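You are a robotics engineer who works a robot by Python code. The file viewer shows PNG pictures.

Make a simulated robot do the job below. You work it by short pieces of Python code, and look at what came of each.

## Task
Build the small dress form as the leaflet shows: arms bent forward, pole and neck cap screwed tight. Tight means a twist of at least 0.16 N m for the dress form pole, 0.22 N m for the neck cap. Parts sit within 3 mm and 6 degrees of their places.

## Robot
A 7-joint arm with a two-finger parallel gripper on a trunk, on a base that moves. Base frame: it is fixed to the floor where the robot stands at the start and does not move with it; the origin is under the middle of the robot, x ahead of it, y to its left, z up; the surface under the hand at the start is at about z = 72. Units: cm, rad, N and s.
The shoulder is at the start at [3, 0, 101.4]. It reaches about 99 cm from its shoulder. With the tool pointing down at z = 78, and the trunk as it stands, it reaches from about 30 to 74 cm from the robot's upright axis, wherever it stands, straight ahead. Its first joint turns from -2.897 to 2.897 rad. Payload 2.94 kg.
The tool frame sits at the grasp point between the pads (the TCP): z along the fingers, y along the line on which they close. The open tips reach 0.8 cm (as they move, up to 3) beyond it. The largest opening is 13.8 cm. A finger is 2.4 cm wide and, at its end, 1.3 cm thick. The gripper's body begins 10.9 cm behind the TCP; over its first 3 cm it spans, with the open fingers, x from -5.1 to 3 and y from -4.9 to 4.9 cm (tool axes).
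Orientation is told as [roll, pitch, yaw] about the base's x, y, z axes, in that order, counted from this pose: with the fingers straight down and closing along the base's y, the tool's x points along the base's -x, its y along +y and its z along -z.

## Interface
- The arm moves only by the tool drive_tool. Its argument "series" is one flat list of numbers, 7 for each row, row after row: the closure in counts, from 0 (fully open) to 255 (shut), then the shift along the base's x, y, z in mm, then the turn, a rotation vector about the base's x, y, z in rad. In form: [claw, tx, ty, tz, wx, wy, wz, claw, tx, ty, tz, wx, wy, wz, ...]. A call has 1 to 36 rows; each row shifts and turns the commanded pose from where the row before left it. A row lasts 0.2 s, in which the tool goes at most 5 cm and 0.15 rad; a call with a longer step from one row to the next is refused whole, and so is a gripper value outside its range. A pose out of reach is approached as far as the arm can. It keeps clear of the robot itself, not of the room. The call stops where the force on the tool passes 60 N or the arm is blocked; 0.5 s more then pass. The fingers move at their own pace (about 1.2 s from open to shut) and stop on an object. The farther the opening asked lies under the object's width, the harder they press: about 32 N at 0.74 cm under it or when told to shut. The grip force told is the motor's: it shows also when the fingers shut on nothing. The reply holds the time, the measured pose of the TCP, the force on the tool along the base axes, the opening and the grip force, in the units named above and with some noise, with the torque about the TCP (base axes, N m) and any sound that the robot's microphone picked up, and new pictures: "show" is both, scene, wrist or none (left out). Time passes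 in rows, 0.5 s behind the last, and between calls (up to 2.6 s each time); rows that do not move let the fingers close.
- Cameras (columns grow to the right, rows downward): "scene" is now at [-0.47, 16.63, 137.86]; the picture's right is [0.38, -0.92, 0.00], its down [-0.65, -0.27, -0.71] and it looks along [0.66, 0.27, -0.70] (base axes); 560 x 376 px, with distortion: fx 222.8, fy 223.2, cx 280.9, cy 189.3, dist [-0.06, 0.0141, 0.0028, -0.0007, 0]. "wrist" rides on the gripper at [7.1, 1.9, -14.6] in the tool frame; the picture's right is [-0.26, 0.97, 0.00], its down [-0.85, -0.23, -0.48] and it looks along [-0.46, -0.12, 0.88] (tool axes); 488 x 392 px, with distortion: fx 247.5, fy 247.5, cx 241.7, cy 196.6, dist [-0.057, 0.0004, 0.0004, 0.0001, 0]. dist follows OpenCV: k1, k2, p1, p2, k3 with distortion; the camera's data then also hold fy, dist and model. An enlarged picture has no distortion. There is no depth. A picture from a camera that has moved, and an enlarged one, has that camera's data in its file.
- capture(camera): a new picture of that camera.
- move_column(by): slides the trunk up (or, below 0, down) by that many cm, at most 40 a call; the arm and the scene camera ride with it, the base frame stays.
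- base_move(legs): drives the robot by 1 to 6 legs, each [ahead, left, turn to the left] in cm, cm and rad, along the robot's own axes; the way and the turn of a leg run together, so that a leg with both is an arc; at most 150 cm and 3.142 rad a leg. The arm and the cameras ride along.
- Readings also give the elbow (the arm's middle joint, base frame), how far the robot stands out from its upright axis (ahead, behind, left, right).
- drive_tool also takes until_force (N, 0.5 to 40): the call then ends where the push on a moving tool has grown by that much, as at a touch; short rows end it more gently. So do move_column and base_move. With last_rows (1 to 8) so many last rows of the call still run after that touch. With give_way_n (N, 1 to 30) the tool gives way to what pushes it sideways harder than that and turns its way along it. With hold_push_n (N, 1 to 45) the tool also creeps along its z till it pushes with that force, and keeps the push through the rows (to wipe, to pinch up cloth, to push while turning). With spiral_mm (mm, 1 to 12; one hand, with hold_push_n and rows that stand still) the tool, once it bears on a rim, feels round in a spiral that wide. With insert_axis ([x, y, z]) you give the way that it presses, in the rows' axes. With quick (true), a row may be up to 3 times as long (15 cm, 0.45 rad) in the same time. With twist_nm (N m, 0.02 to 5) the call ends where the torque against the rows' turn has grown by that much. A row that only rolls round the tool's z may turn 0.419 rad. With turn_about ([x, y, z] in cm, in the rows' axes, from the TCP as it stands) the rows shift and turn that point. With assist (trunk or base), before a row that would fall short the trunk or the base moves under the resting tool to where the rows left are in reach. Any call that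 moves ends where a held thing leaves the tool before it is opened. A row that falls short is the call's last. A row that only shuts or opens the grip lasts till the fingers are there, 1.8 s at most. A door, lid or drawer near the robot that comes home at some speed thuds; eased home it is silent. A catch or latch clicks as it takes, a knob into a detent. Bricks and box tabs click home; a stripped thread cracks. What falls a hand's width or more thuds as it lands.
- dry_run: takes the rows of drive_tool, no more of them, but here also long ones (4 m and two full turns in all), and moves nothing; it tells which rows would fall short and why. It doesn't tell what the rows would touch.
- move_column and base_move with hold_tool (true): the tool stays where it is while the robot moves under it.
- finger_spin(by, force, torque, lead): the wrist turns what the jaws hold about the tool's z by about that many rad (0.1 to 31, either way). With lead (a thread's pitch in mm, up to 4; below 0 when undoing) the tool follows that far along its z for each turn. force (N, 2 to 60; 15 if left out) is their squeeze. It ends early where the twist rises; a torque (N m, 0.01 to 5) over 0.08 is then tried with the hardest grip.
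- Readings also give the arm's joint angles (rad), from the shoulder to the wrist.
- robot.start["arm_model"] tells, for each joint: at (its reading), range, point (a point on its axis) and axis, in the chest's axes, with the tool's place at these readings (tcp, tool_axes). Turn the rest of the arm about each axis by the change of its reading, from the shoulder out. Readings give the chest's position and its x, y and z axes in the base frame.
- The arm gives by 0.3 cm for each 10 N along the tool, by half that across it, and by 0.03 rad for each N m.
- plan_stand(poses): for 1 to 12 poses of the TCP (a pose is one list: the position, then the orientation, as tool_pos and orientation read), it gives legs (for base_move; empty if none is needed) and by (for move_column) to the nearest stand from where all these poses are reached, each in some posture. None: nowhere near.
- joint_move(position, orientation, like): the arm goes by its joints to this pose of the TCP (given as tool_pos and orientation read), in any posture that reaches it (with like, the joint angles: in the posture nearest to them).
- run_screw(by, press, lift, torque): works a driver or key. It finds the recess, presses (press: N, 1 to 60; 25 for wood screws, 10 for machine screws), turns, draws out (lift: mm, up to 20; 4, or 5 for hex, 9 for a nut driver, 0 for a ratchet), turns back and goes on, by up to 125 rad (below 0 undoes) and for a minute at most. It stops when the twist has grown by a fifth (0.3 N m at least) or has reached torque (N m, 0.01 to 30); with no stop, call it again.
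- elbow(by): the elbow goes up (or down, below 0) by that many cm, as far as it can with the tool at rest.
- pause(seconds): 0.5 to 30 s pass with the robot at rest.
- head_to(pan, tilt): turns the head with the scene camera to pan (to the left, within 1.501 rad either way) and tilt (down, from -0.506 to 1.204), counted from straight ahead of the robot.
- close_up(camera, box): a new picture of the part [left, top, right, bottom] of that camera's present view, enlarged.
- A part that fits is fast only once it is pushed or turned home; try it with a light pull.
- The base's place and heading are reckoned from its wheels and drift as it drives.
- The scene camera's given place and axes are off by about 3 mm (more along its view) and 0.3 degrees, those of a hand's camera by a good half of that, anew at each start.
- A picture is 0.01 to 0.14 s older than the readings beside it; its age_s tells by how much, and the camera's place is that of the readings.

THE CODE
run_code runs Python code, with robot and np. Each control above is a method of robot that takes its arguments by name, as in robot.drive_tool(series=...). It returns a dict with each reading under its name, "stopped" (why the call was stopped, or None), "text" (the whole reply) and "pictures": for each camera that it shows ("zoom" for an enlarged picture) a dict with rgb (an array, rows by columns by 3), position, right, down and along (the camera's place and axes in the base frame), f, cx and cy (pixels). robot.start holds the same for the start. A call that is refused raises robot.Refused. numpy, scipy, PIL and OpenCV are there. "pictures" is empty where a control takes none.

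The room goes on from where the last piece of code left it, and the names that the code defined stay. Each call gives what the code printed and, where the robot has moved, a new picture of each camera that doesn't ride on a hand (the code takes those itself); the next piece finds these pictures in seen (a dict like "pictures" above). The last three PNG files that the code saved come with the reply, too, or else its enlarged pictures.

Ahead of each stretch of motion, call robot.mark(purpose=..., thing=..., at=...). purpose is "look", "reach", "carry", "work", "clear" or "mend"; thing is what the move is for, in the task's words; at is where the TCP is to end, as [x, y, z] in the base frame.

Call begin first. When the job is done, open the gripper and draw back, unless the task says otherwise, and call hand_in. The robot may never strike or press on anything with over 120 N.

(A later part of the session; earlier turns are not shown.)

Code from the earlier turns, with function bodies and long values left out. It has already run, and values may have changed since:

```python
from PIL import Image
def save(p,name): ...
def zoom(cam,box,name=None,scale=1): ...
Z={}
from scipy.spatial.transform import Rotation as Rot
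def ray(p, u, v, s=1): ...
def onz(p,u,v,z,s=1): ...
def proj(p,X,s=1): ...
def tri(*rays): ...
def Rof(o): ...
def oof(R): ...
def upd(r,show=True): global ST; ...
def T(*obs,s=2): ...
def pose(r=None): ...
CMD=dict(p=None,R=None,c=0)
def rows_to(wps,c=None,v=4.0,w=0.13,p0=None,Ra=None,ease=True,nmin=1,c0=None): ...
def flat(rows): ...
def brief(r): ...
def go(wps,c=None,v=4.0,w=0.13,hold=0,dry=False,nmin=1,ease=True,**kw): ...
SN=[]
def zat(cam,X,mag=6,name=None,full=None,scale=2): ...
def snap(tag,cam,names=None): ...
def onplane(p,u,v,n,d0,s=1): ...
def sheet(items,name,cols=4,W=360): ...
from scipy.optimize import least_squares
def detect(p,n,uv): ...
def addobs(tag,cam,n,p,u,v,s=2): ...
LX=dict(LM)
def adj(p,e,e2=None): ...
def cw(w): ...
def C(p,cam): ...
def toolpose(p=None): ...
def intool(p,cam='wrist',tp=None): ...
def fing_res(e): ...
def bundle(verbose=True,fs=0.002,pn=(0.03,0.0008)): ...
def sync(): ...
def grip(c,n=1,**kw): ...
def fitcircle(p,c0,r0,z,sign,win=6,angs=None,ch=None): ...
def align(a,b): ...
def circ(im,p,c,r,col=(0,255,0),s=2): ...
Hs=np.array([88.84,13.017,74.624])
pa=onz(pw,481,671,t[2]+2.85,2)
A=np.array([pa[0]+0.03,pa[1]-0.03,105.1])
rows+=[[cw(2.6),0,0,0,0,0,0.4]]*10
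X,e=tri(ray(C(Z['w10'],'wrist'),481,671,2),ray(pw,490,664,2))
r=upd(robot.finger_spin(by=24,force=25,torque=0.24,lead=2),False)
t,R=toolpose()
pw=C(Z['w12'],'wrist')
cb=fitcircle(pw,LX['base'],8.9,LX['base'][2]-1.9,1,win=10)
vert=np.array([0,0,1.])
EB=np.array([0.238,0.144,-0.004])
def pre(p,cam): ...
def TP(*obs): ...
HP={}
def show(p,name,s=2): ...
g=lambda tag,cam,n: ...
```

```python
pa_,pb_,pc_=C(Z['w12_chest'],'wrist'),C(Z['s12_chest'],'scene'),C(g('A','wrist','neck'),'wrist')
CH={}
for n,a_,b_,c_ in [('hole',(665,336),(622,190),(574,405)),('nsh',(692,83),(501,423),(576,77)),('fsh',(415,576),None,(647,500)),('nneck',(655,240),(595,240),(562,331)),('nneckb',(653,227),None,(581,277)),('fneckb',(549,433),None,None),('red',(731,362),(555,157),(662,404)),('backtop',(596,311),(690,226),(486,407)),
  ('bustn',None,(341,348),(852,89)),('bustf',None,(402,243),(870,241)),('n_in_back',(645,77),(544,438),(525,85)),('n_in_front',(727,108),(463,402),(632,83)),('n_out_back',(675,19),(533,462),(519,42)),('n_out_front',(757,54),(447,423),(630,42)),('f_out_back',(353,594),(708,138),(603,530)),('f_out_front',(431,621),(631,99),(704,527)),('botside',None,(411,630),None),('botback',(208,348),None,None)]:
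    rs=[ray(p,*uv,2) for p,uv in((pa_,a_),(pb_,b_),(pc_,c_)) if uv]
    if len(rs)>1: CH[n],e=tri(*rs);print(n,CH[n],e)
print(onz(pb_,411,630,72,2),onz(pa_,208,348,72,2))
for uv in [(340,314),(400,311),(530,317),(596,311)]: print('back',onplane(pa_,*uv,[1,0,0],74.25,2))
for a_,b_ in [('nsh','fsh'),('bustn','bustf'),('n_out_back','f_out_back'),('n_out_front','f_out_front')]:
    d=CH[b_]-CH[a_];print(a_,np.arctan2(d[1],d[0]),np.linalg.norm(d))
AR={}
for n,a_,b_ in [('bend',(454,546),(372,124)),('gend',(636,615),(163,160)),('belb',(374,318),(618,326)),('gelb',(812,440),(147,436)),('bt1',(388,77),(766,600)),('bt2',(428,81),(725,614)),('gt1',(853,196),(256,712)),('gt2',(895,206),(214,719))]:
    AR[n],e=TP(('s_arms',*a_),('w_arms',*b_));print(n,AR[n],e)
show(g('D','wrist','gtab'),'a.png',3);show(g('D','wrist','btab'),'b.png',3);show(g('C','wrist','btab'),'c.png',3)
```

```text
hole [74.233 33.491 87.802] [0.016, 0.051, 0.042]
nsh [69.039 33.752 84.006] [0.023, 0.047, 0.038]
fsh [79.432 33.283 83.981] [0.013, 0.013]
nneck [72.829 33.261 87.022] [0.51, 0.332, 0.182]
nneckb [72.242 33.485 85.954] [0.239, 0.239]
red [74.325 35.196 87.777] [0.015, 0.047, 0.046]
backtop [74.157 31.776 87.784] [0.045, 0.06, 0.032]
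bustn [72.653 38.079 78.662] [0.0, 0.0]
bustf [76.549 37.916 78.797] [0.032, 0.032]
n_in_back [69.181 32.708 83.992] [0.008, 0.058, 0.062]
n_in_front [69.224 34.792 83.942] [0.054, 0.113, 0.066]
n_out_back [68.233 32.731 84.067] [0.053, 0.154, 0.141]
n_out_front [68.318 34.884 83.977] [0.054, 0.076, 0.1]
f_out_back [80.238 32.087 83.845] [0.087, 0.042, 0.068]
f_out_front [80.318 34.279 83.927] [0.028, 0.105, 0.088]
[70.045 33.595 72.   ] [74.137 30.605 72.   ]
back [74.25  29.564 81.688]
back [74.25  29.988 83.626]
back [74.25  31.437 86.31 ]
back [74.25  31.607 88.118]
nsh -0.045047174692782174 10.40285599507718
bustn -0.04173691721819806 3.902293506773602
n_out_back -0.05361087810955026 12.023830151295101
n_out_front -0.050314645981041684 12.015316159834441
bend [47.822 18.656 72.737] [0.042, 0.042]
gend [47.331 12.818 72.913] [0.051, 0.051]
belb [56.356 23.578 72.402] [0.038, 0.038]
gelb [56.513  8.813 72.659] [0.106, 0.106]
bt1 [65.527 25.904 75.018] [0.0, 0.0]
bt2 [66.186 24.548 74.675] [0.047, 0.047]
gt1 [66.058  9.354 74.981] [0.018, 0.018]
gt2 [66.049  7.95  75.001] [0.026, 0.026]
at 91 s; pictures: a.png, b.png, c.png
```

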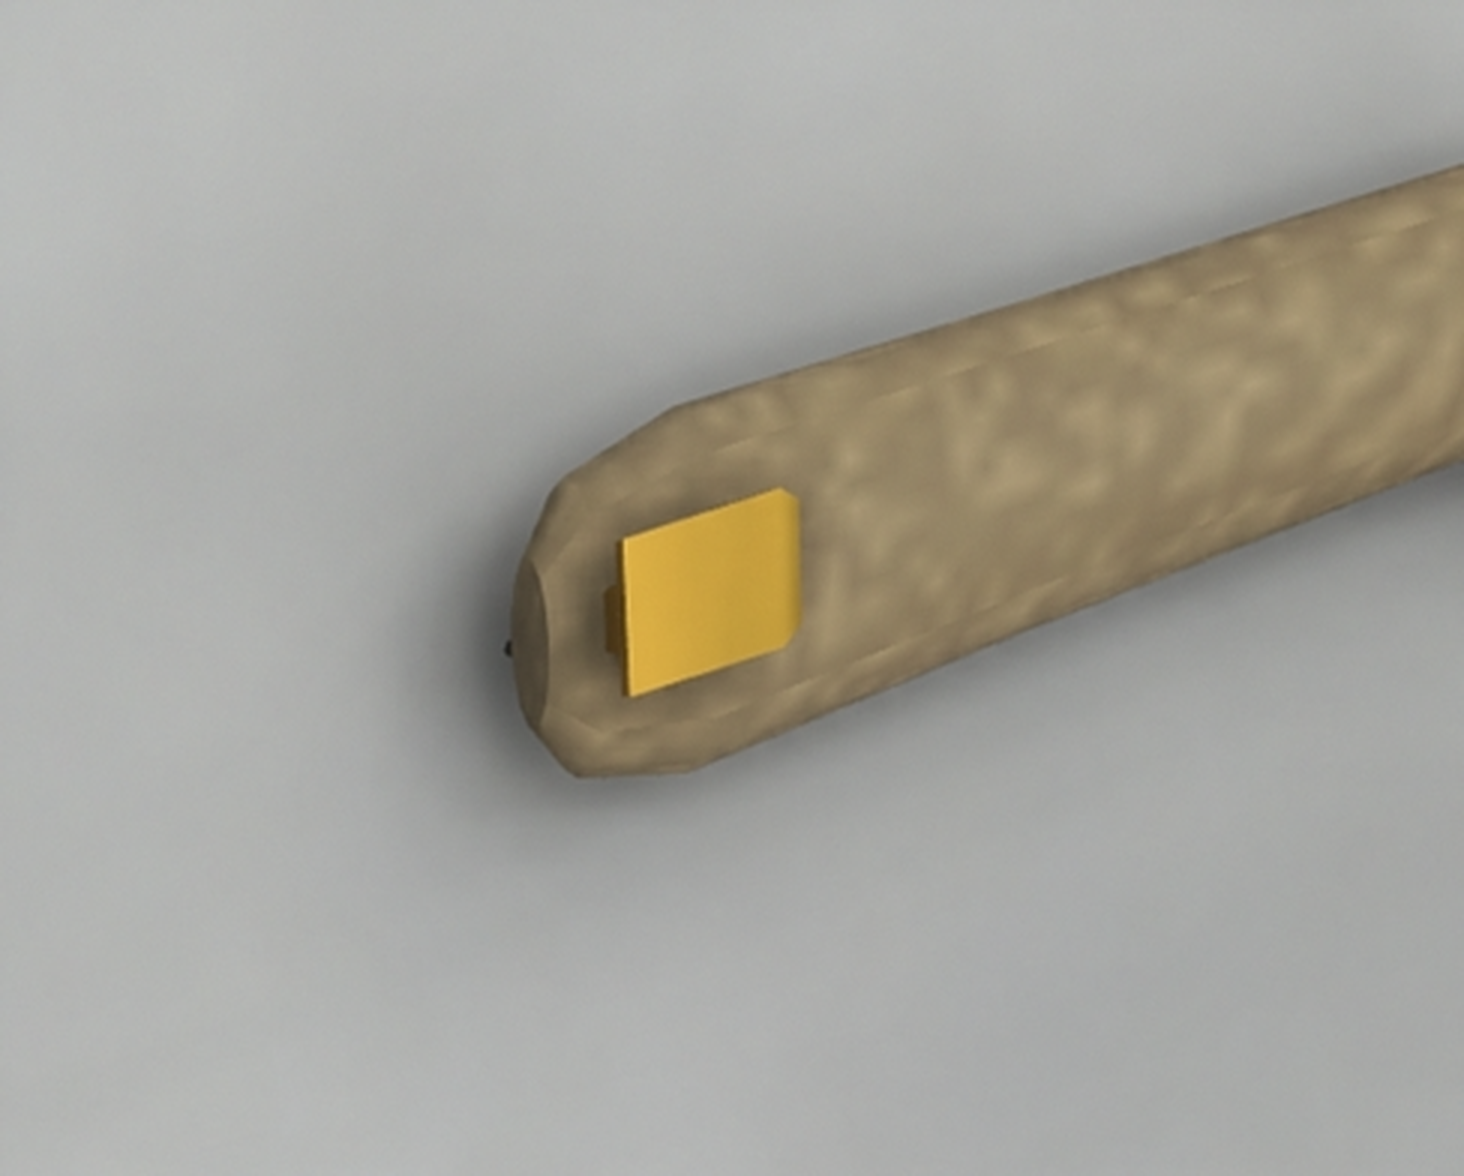

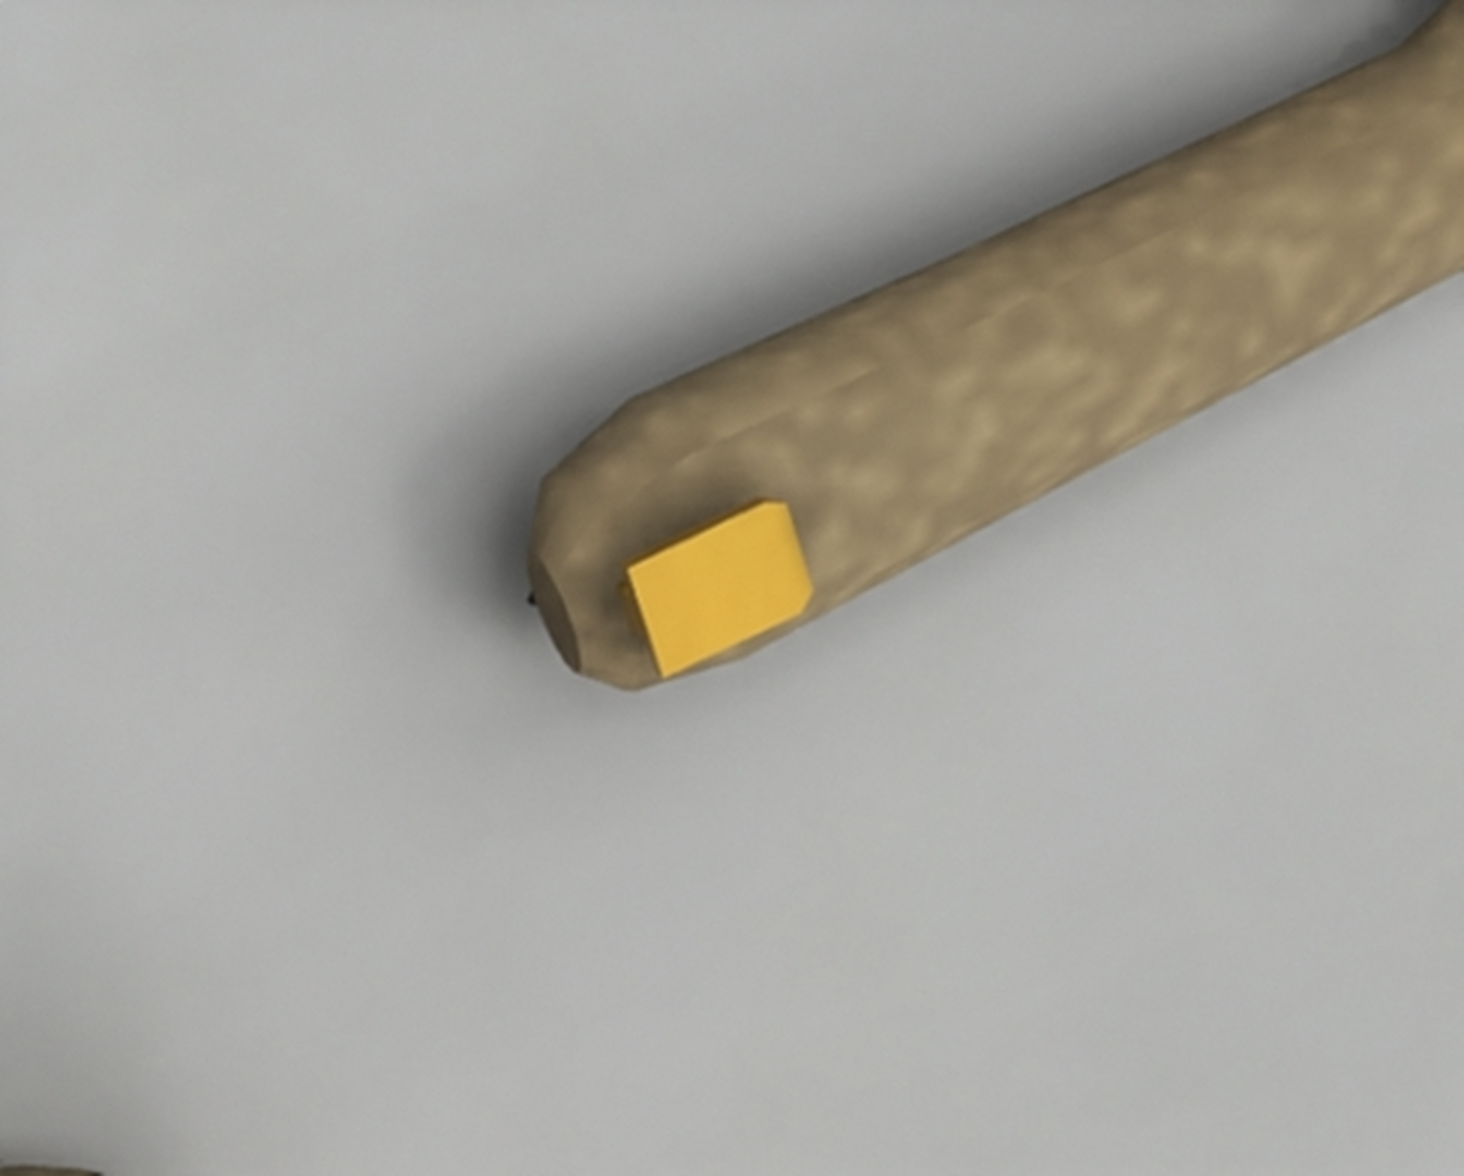

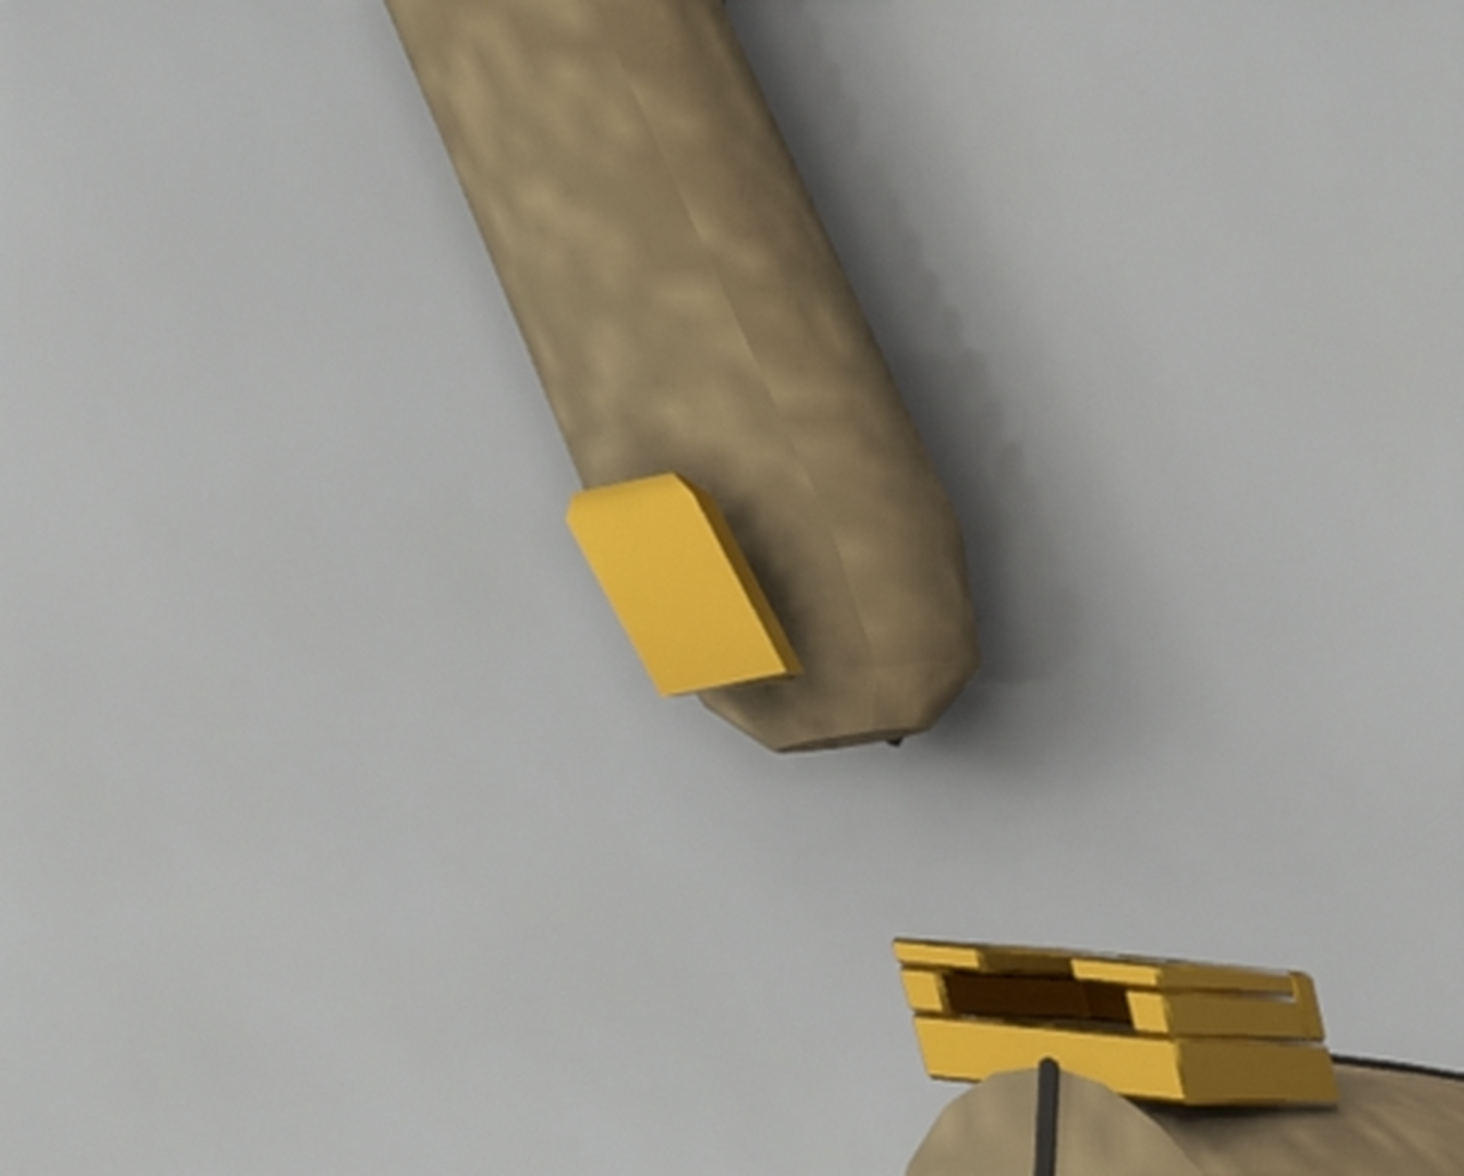

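```python
def Rt(az,tau): return Rof([0,-tau,az])   # tool leans toward azimuth az by tau, camera on the underside
print(Rt(0,0.87)[:,2],Rt(0,0.87)[:,0])
TZ=71.9
F=np.array([88.62,13.11,0])
ha=-0.352;hc=np.array([40.23,68.86,TZ]);back=np.array([-np.sin(ha),np.cos(ha),0])
tau=np.radians(48)
Rh=Rt(ha,tau);Gh=hc+0.35*back+[0,0,2.8]-0.6*Rh[:,2]
def dry(wps,c=0):
    rows=[];p,R=CMD['p'],CMD['R']
    for p2,R2 in wps:
        R2=R if R2 is None else R2;p2=np.array(p2,float)
        rows.append([c,*((p2-p)*10),*Rot.from_matrix(R2@R.T).as_rotvec()]);p,R=p2,R2
    print(robot.dry_run(series=flat(rows))['text'])
sync()
Rp=Rt(-np.pi/2+0.03,tau)
dry([(CMD['p']+[0,0,9],None),([60,45,108],Rt(0,0.4)),(Gh+[-2,0.7,14],Rh),(Gh,Rh),(Gh+[0,0,12],Rh),([65,45,110],Rt(-1,tau)),(F+[0,0,114],Rp),(F+[0,0,100],Rp),(F+[0,0,84],Rp)])
```

```text
[ 0.764  0.    -0.645] [-0.645  0.    -0.764]
every row is in reach
at 91 s; pictures: scene
```

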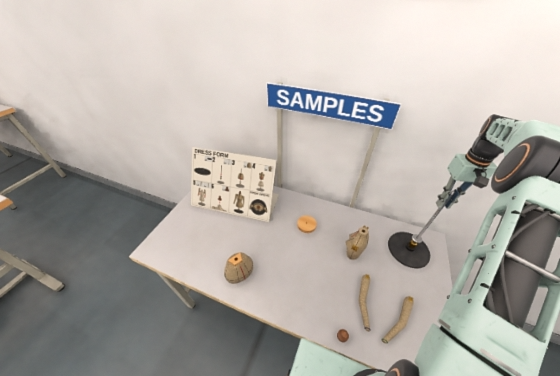

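```python
def smooth(wps,rad=0.3,n=4,p0=None,Ra=None):
    """round the corners of a way (quadratic blends)"""
    P=[CMD['p'] if p0 is None else p0];Rs=[CMD['R'] if Ra is None else Ra]
    for p,R in wps: P.append(np.array(p,float));Rs.append(Rs[-1] if R is None else R)
    def mix(A,B,t): return (A[0]+t*(B[0]-A[0]),Rot.from_rotvec(t*Rot.from_matrix(B[1]@A[1].T).as_rotvec()).as_matrix()@A[1])
    out=[]
    for i in range(1,len(P)-1):
        c=(P[i],Rs[i]);a=mix(c,(P[i-1],Rs[i-1]),rad);b=mix(c,(P[i+1],Rs[i+1]),rad)
        for t in np.linspace(0,1,n+1): out.append(mix(mix(a,c,t),mix(c,b,t),t))
    return out+[(P[-1],Rs[-1])]
av=np.array([np.cos(ha),np.sin(ha),0])
robot.mark(purpose='clear',thing='dress form pole',at=list(CMD['p']+[0,0,8]))
up=CMD['p']+[-2,-1,8.5]
r=go([(up,None)],c=cw(7),v=3.5,ease=False)
robot.mark(purpose='reach',thing='hips',at=list(Gh))
r=go(smooth([([52,52,106],Rt(-0.1,0.55)),(Gh-6*av+[0,0,9],Rh)],0.45),c=cw(12.5),v=4.8)
t,R=toolpose();print(t,oof(R))
Z['w13']=zat('wrist',hc+[0,0,5],1.5,'a.png')
Z['s13']=zat('scene',hc+[0,0,7],4,'b.png')
```

```text
stopped: None | pos [86.55, 12.02, 112.65] ori [-0.002, -0.001, 0.499] F [-0.7, -0.1, -0.3] T [-0.01, -0.04, -0.03] w 6.99 gf 0.0 
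  q [0.325, 0.838, 0.103, 0.965, -0.079, 1.339, -0.553] chest [19.96, 17.2, 123.02] t 92.0
  >> joints allow a turn about the tool's z of: [3.84, -2.618]
stopped: None | pos [34.06, 71.32, 84.52] ori [-0.004, -0.84, -0.352] F [0.0, -0.2, -0.1] T [0.01, -0.01, -0.03] w 12.44 gf 0.1 
  q [-1.541, 1.361, -0.049, 1.079, -0.71, 1.265, 2.478] chest [19.95, 17.18, 123.01] t 96.5
  >> joints allow a turn about the tool's z of: [0.698, -5.585]
[34.216 71.518 84.461] [-0.002 -0.84  -0.355]
at 97 s; pictures: scene, a.png, b.png
```

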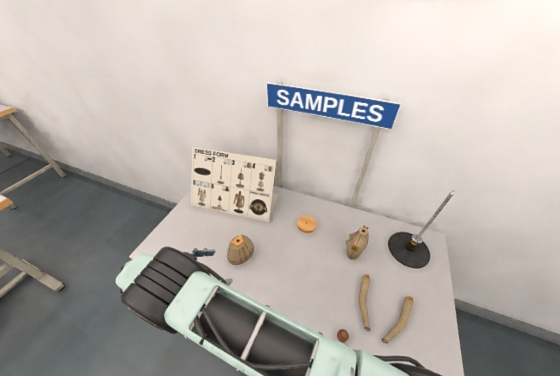

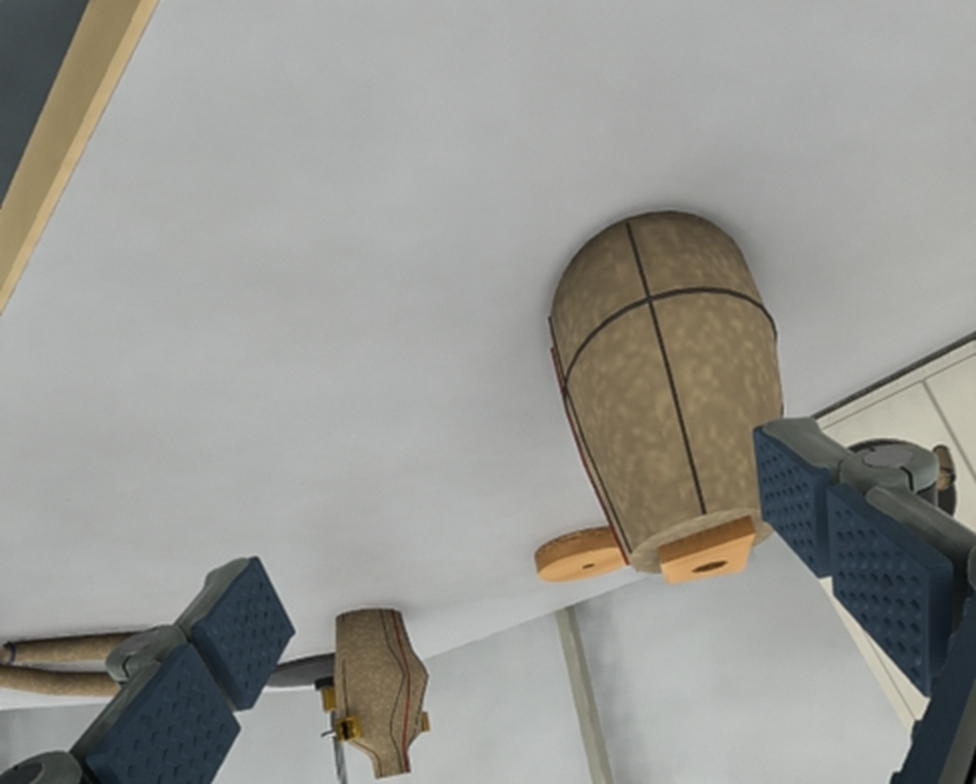

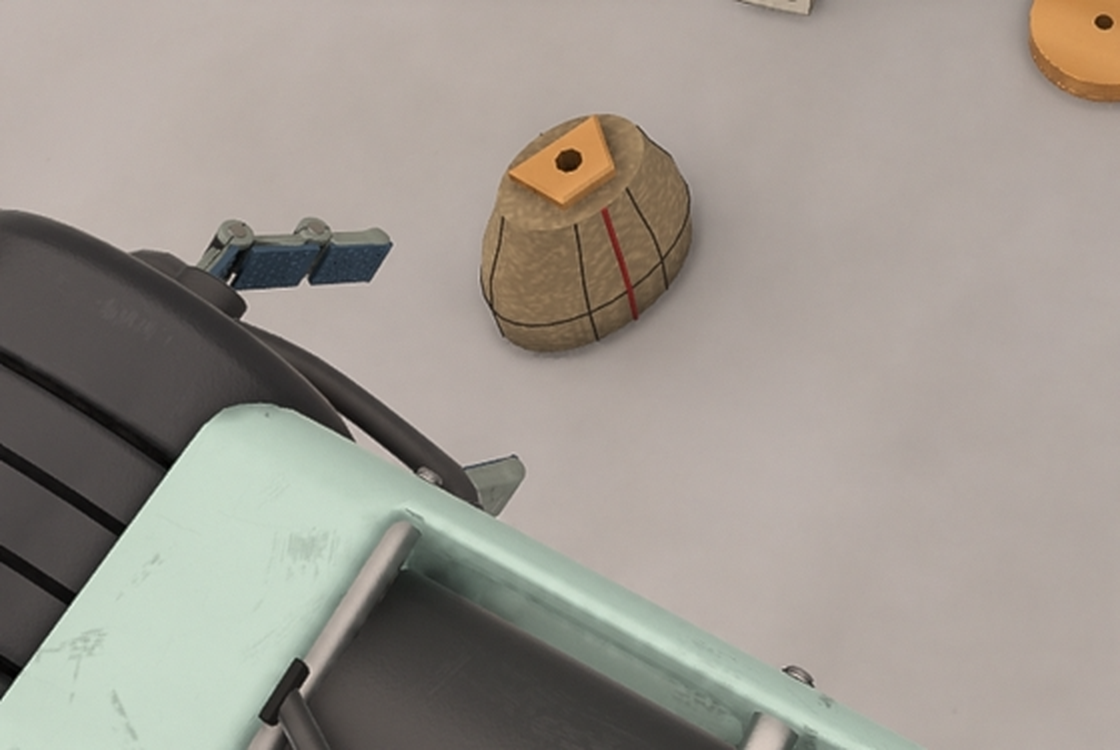

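```python
print(r['text'])
pw,ps=C(Z['w13'],'wrist'),C(Z['s13'],'scene')
for n,a_,b_ in [('hole',(710,567),(569,160)),('sidetop',(704,513),(503,218)),('sidex',(650,298),(493,311)),('sidebot',(628,223),(504,336)),('k1',(752,533),(510,175))]:
    print(n,tri(ray(pw,*a_,2),ray(ps,*b_,2)))
Z['s13b']=zat('scene',onz(ps,569,160,83.2,2)-[0,0,4],9,'a.png')
new=snap('E','scene',['neck','btab','gtab','cap'])
for s in new:
    if s['n']!='cap':
        u0=proj(C(s['p'],'scene'),LX[s['n']]);print(s['n'],detect(s['p'],s['n'],u0)-u0)
Z['w13c']=zat('wrist',[74.3,33.4,80],2.5,'b.png')
```

```text
clock: 96.5
tool_pos: [34.06, 71.32, 84.52]
orientation: [-0.004, -0.84, -0.352]
wrist_force: [0.0, -0.2, -0.1]
ft_torque: [0.01, -0.01, -0.03]
grip_width: 12.44
gripper_force: 0.1
joint angles: [-1.541, 1.361, -0.049, 1.079, -0.71, 1.265, 2.478]
elbow: [17.53, 53.5, 127.19]
joints allow a turn about the tool's z of: [0.698, -5.585]
trunk travel left (down, up): [-45.0, 0.4]
robot x, y, heading: [20.13, 17.43, 0.191]
stands out: [29.3, 28.3, 66.8, 28.3]
chest position: [19.95, 17.18, 123.01]
chest axes: [[0.9828, 0.1846, 0.0], [-0.1846, 0.9828, 0.0002], [0.0001, -0.0001, 1.0]]
head pan, tilt: [0.394, 0.78]
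hole (array([46.608, 73.379, 83.286]), [0.04, 0.04])
sidetop (array([42.674, 74.451, 82.346]), [0.058, 0.058])
sidex (array([40.783, 74.96 , 75.423]), [0.145, 0.145])
sidebot (array([40.909, 74.95 , 72.391]), [0.114, 0.114])
k1 (array([44.433, 75.446, 83.043]), [0.067, 0.067])
neck [-0.124 -0.763]
btab [-0.501  0.138]
gtab [-0.703 -0.148]
at 97 s; pictures: a.png, b.png
```

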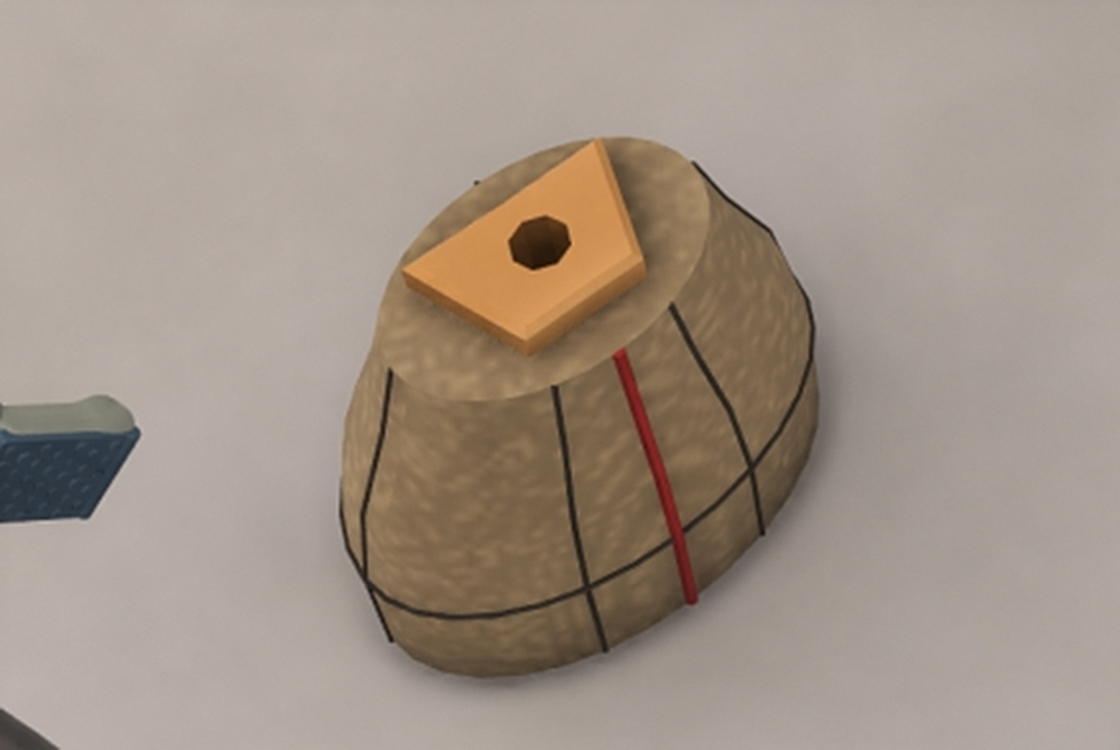

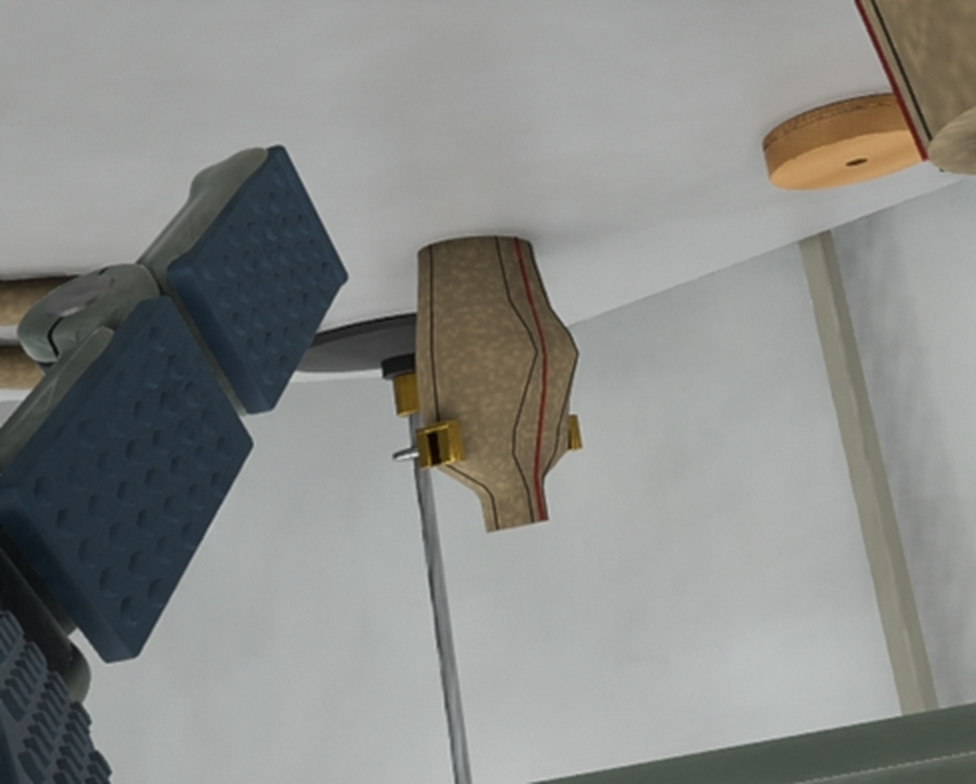

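```python
ps=C(Z['s13b'],'scene')
def Rz(a): return Rot.from_rotvec([0,0,a]).as_matrix()
HM={k:Rz(0.352)@(v-[40.23,68.86,TZ]) for k,v in HP.items()}
for k in HM: print(k,HM[k])
ob=dict(hole=(540,242),k1=(402,269),k2=(600,139),k3=(640,254),k4=(524,329),redtop=(621,353),redbot=(693,602),x1=(588,585),x2=(751,468),sidetop=(390,370),sidetop2=(694,163),b1=(606,651),b2=(764,534))
def fitpose(model,views,x0):
    def f(x): return np.concatenate([(proj(p,np.array([Rz(x[2])@model[k]+[x[0],x[1],TZ] for k in o]),2)-np.array(list(o.values()))).ravel() for p,o in views])
    s=least_squares(f,x0);return s.x,np.abs(s.fun).mean()
x,e=fitpose(HM,[(ps,ob)],[46.6,73.4,-0.27]);print(x,e)
ha=x[2];hc=np.array([x[0],x[1],TZ]);back=np.array([-np.sin(ha),np.cos(ha),0]);av=np.array([np.cos(ha),np.sin(ha),0])
# silhouette tangents in the wrist picture: front and back
for uv in [(551,320),(778,335),(782,400)]:
    o,d=ray(pw,*uv,2);X=onplane(pw,*uv,av,hc@av,2);print((X-hc)@back,X[2]-TZ)
Rh=Rt(ha,tau);Gh=hc+0.3*back+[0,0,2.9]-0.6*Rh[:,2]
sync()
dry([(Gh-7*av+[0,0,6],Rh),(Gh,Rh),(Gh+[0,0,12],Rh),([65,45,110],Rt(-1,tau)),(F+[0,0,114],Rp),(F+[0,0,84],Rp)])
```

```text
hole [ 0.001 -0.008 11.276]
k1 [-2.634  1.539 11.013]
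k2 [ 2.586  1.544 11.111]
k3 [ 1.556 -1.937 11.188]
k4 [-1.522 -1.921 11.151]
redtop [ 0.017 -2.941 10.321]
redbot [ 0.029 -3.834  0.209]
x1 [-2.273 -3.528  3.347]
x2 [ 2.311 -3.56   3.423]
sidetop [-4.04  -0.084 10.407]
sidetop2 [ 4.064  0.03  10.333]
sidex [-6.011 -1.08   3.99 ]
b1 [-2.22  -3.501  0.186]
b2 [ 2.304 -3.512  0.24 ]
mid1 [-2.134 -3.773  6.592]
mid2 [ 2.162 -3.443  5.968]
[46.612 73.401 -0.285] 2.4067076955947844
-3.5775142355785317 -0.8049874342202372
4.876551097332205 3.0296545546405724
4.269352750742398 5.715645966693927
every row is in reach
at 97 s; pictures: scene
```

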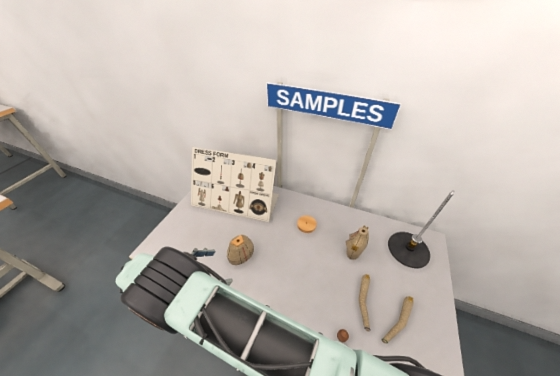

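```python
robot.mark(purpose='reach',thing='hips',at=list(Gh))
r=go(smooth([(Gh-9*av+[0,0,7],Rh),(Gh,Rh)],0.25),c=cw(11.5),v=3)
t,R=toolpose();print(t,oof(R),Gh)
Z['w14']=zoom('wrist',[0,0,488,392],'a.png',2)
Z['s14']=zat('scene',hc+[0,0,6],7,'b.png')
```

```text
stopped: None | pos [46.3, 73.59, 74.91] ori [-0.003, -0.837, -0.281] F [0.0, 0.1, -0.8] T [0.0, 0.05, -0.03] w 11.45 gf 0.1 
  q [-1.368, 1.653, -0.119, 0.756, -0.77, 1.136, 2.313] chest [19.94, 17.2, 123.01] t 98.5
  >> joints allow a turn about the tool's z of: [0.698, -5.411]
[46.302 73.78  74.913] [-0.003 -0.838 -0.281] [46.268 73.814 75.201]
at 99 s; pictures: scene, a.png, b.png
```

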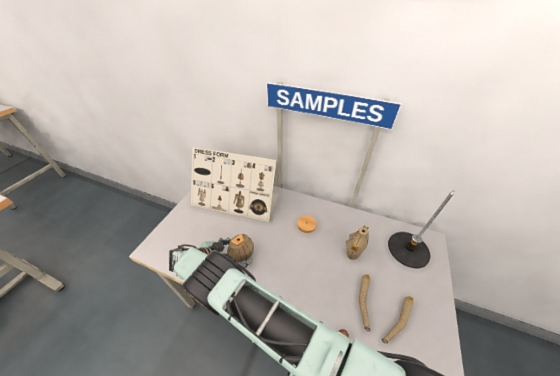

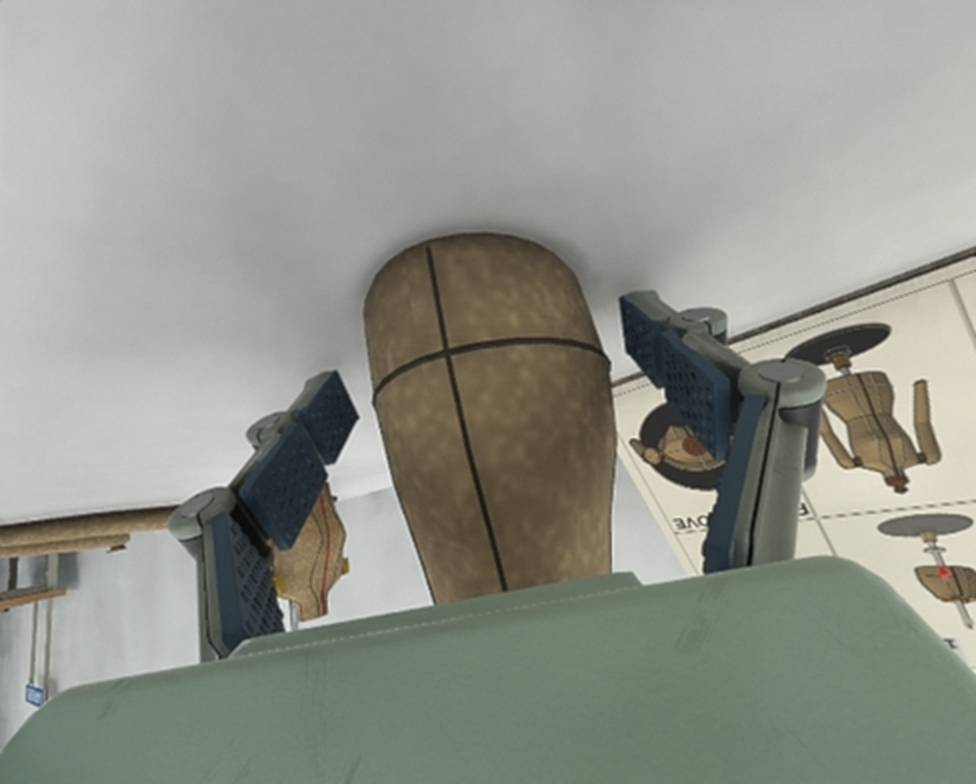

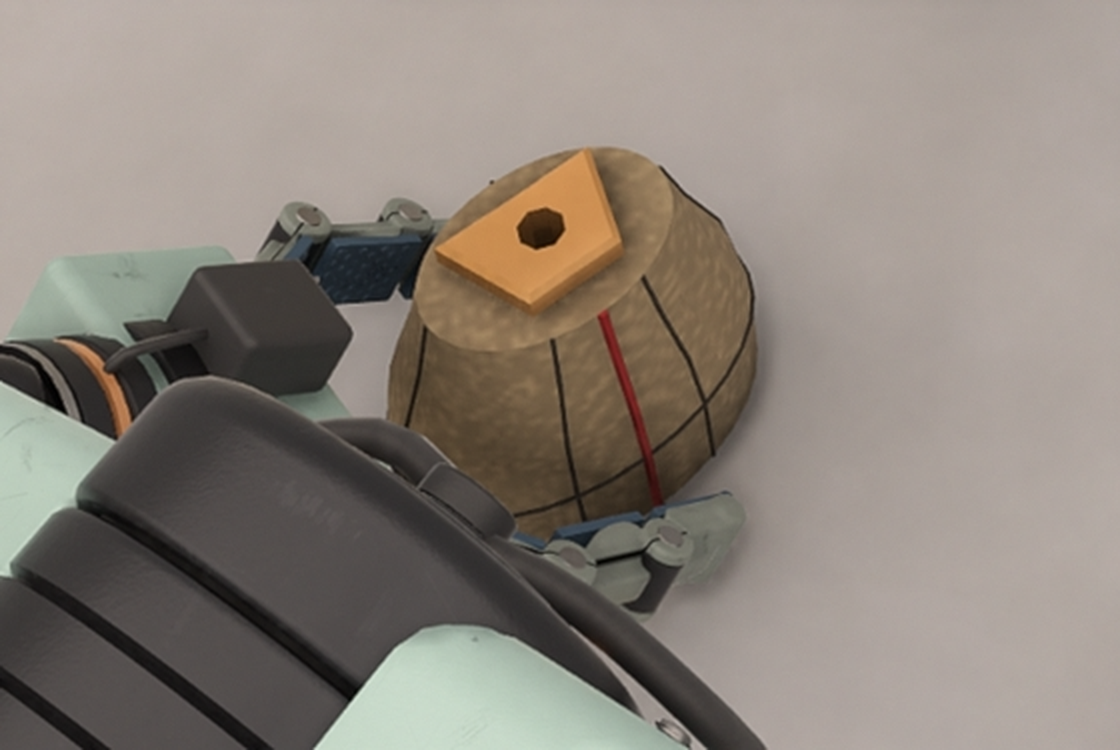

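```python
q=intool(Z['s14'],'scene')
for y in (-1.9,0,1.9): print(onplane(q,262,328,[0,1,0],y,2))
print(proj(q,[[7.1,1.9,-14.6],[-7.1,-1.9,-14.6],[0,0,-20],[0,0,-27.2]],2))
zat('scene',t-12*R[:,2],5,'a.png')
q=intool(Z['s4_pole'],'scene',toolpose(Z['w4_pole']))
for y in (1.9,2.5): print(onplane(q,492,72,[0,1,0],y,2))
print(proj(q,[[7.1,1.9,-14.6],[-7.1,-1.9,-14.6]],2))
```

```text
[ -5.751  -1.9   -15.804]
[ -3.861   0.    -13.558]
[ -1.971   1.9   -11.312]
[[  19.863  594.068]
 [ 322.553  283.437]
 [  -9.837  467.809]
 [-278.877  504.634]]
[  9.135   1.9   -16.715]
[  4.382   2.5   -13.393]
[[ 499.223   95.461]
 [ 714.76  -154.85 ]]
at 99 s; pictures: a.png
```

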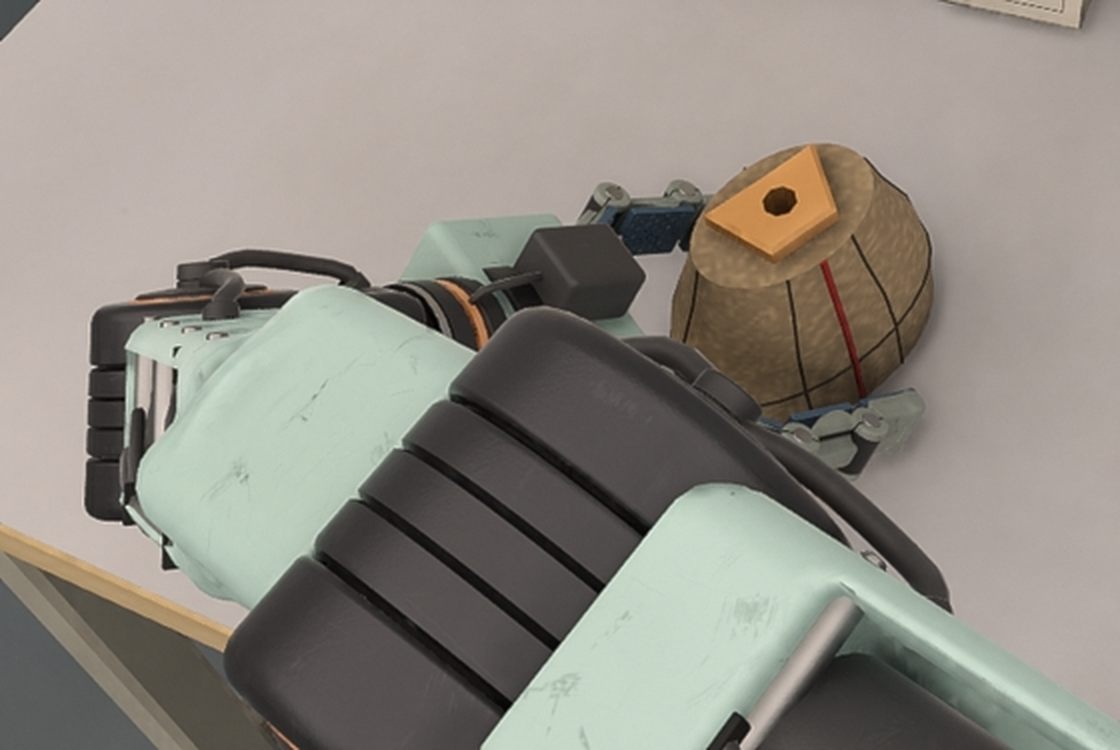

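```python
r=grip(cw(7.0),2)
t,R=toolpose();print(t,oof(R))
Z['w15']=zoom('wrist',[140,100,390,300],'a.png',2)
Z['s15']=zat('scene',hc+[0,0,6],9,'b.png')
```

```text
stopped: None | pos [46.27, 73.82, 75.05] ori [-0.001, -0.837, -0.278] F [1.2, 1.2, 2.2] T [0.04, -0.04, 0.02] w 8.31 gf 31.8 
  q [-1.368, 1.651, -0.119, 0.756, -0.77, 1.138, 2.311] chest [19.94, 17.19, 123.01] t 99.7
  >> mean force: [-0.06, 1.12, 1.25]
  >> joints allow a turn about the tool's z of: [0.698, -5.411]
[46.367 73.834 75.022] [ 0.    -0.837 -0.281]
at 100 s; pictures: scene, a.png, b.png
```

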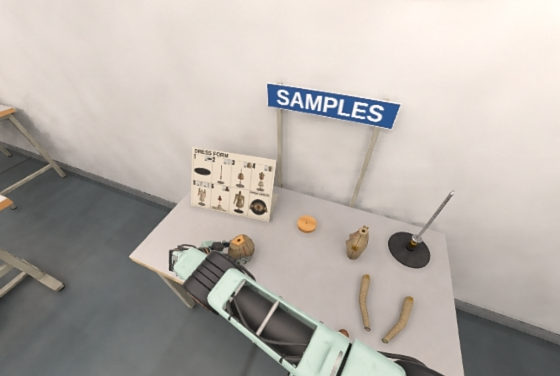

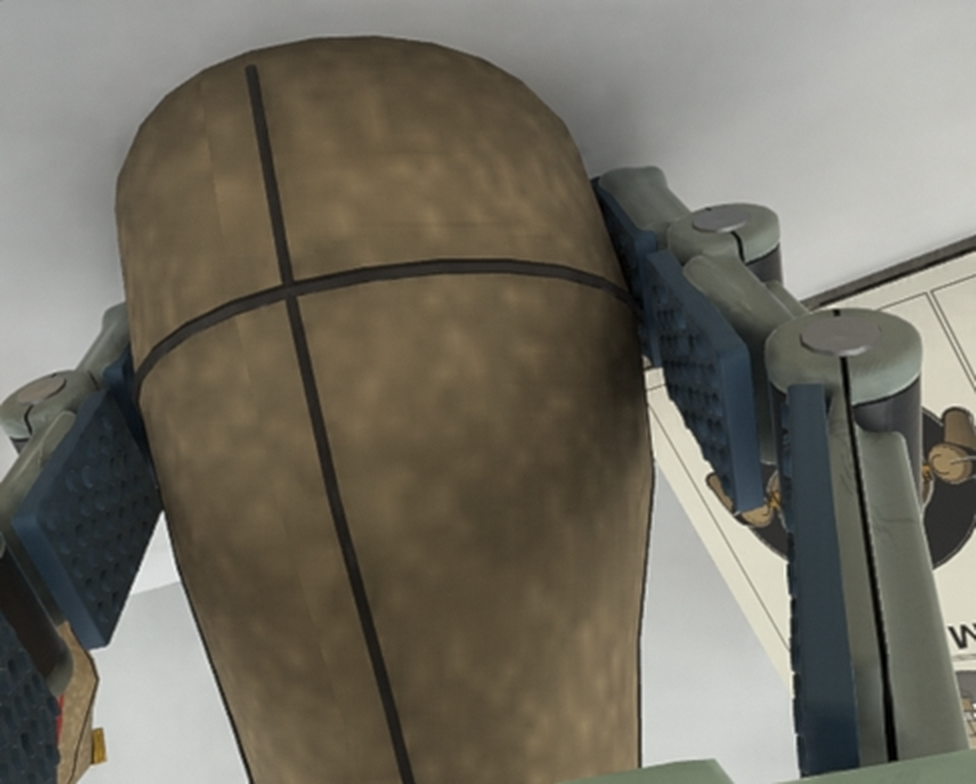

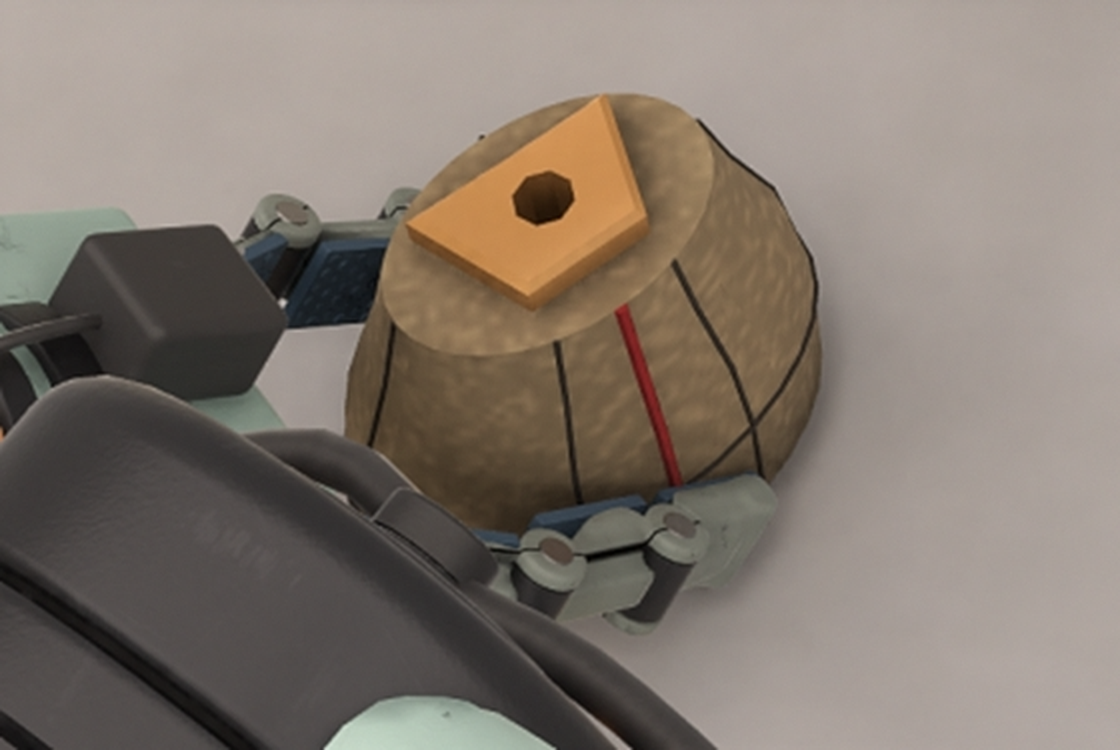

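```python
ps=C(Z['s15'],'scene');pw=C(Z['w15'],'wrist')
ob=dict(hole=(544,197),k1=(406,223),k2=(605,95),k3=(644,207),k4=(527,283),redtop=(623,308),sidetop=(393,325),sidetop2=(698,120),x2=(752,425))
x,e=fitpose(HM,[(ps,ob)],[46.6,73.4,-0.27]);print(x,e)
hc=np.array([x[0],x[1],TZ]);Rhip=Rz(x[2])
for uv,z in [((251,67),0.2),((290,290),3.35)]: print('side',Rhip.T@(onz(pw,*uv,TZ+z,2)-hc),Rhip.T@(onplane(pw,*uv,Rhip[:,0],hc@Rhip[:,0]-6.15,2)-hc))
print(Rhip.T@(onplane(pw,407,783,Rhip[:,0],hc@Rhip[:,0]-4.6,2)-hc))
ih_p=R.T@(hc-t);ih_R=R.T@Rhip;print(ih_p,ih_R)
fa=-np.pi/2+0.03     # hips long axis on the stand
Rp=Rz(fa)@ih_R.T
tp=F+[0,0,110.6]-Rp@ih_p;print(tp,oof(Rp))
sync()
wp=smooth([(t+[0,0,14],None),([70,44,116],Rz(-1.1)@ih_R.T),(tp+[0,4,1.5],Rp),(tp,Rp)],0.45)
go(wp,dry=True)
robot.mark(purpose='carry',thing='hips',at=list(tp))
r=go(wp,v=4.5,hold=3)
t,R=toolpose();print(t,oof(R),t+R@ih_p,(R@ih_R)[:,2])
Z['w16']=zoom('wrist',[100,0,400,240],'a.png',2)
Z['s16']=zat('scene',F+[0,0,112],5,'b.png')
```

```text
[46.958 73.354 -0.295] 3.280147537197978
side [-5.309 -0.194  0.2  ] [-6.15  -0.015  0.778]
side [-5.237 -0.227  3.35 ] [-6.15  -0.031  3.706]
[-4.6   -0.042  9.312]
[ 1.85  -0.298  2.61 ] [[-0.669 -0.009 -0.743]
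 [-0.014  1.     0.   ]
 [ 0.743  0.011 -0.669]]
[ 88.886  13.823 113.722] [ 0.    -0.837 -1.527]
26 every row is in reach
stopped: None | pos [88.87, 13.48, 113.52] ori [0.003, -0.838, -1.532] F [-0.4, 0.3, -1.1] T [0.02, 0.03, 0.03] w 8.31 gf 31.8 
  q [-0.222, 1.051, -0.417, 0.852, -0.476, 1.421, 1.805] chest [19.97, 17.18, 123.0] t 105.1
  >> mean force: [0.39, -0.07, -1.41]
  >> joints allow a turn about the tool's z of: [1.396, -4.887]
[ 88.856  13.571 113.457] [ 0.001 -0.837 -1.532] [ 88.588  12.861 110.335] [-0.001 -0.001  1.   ]
at 105 s; pictures: scene, a.png, b.png
```

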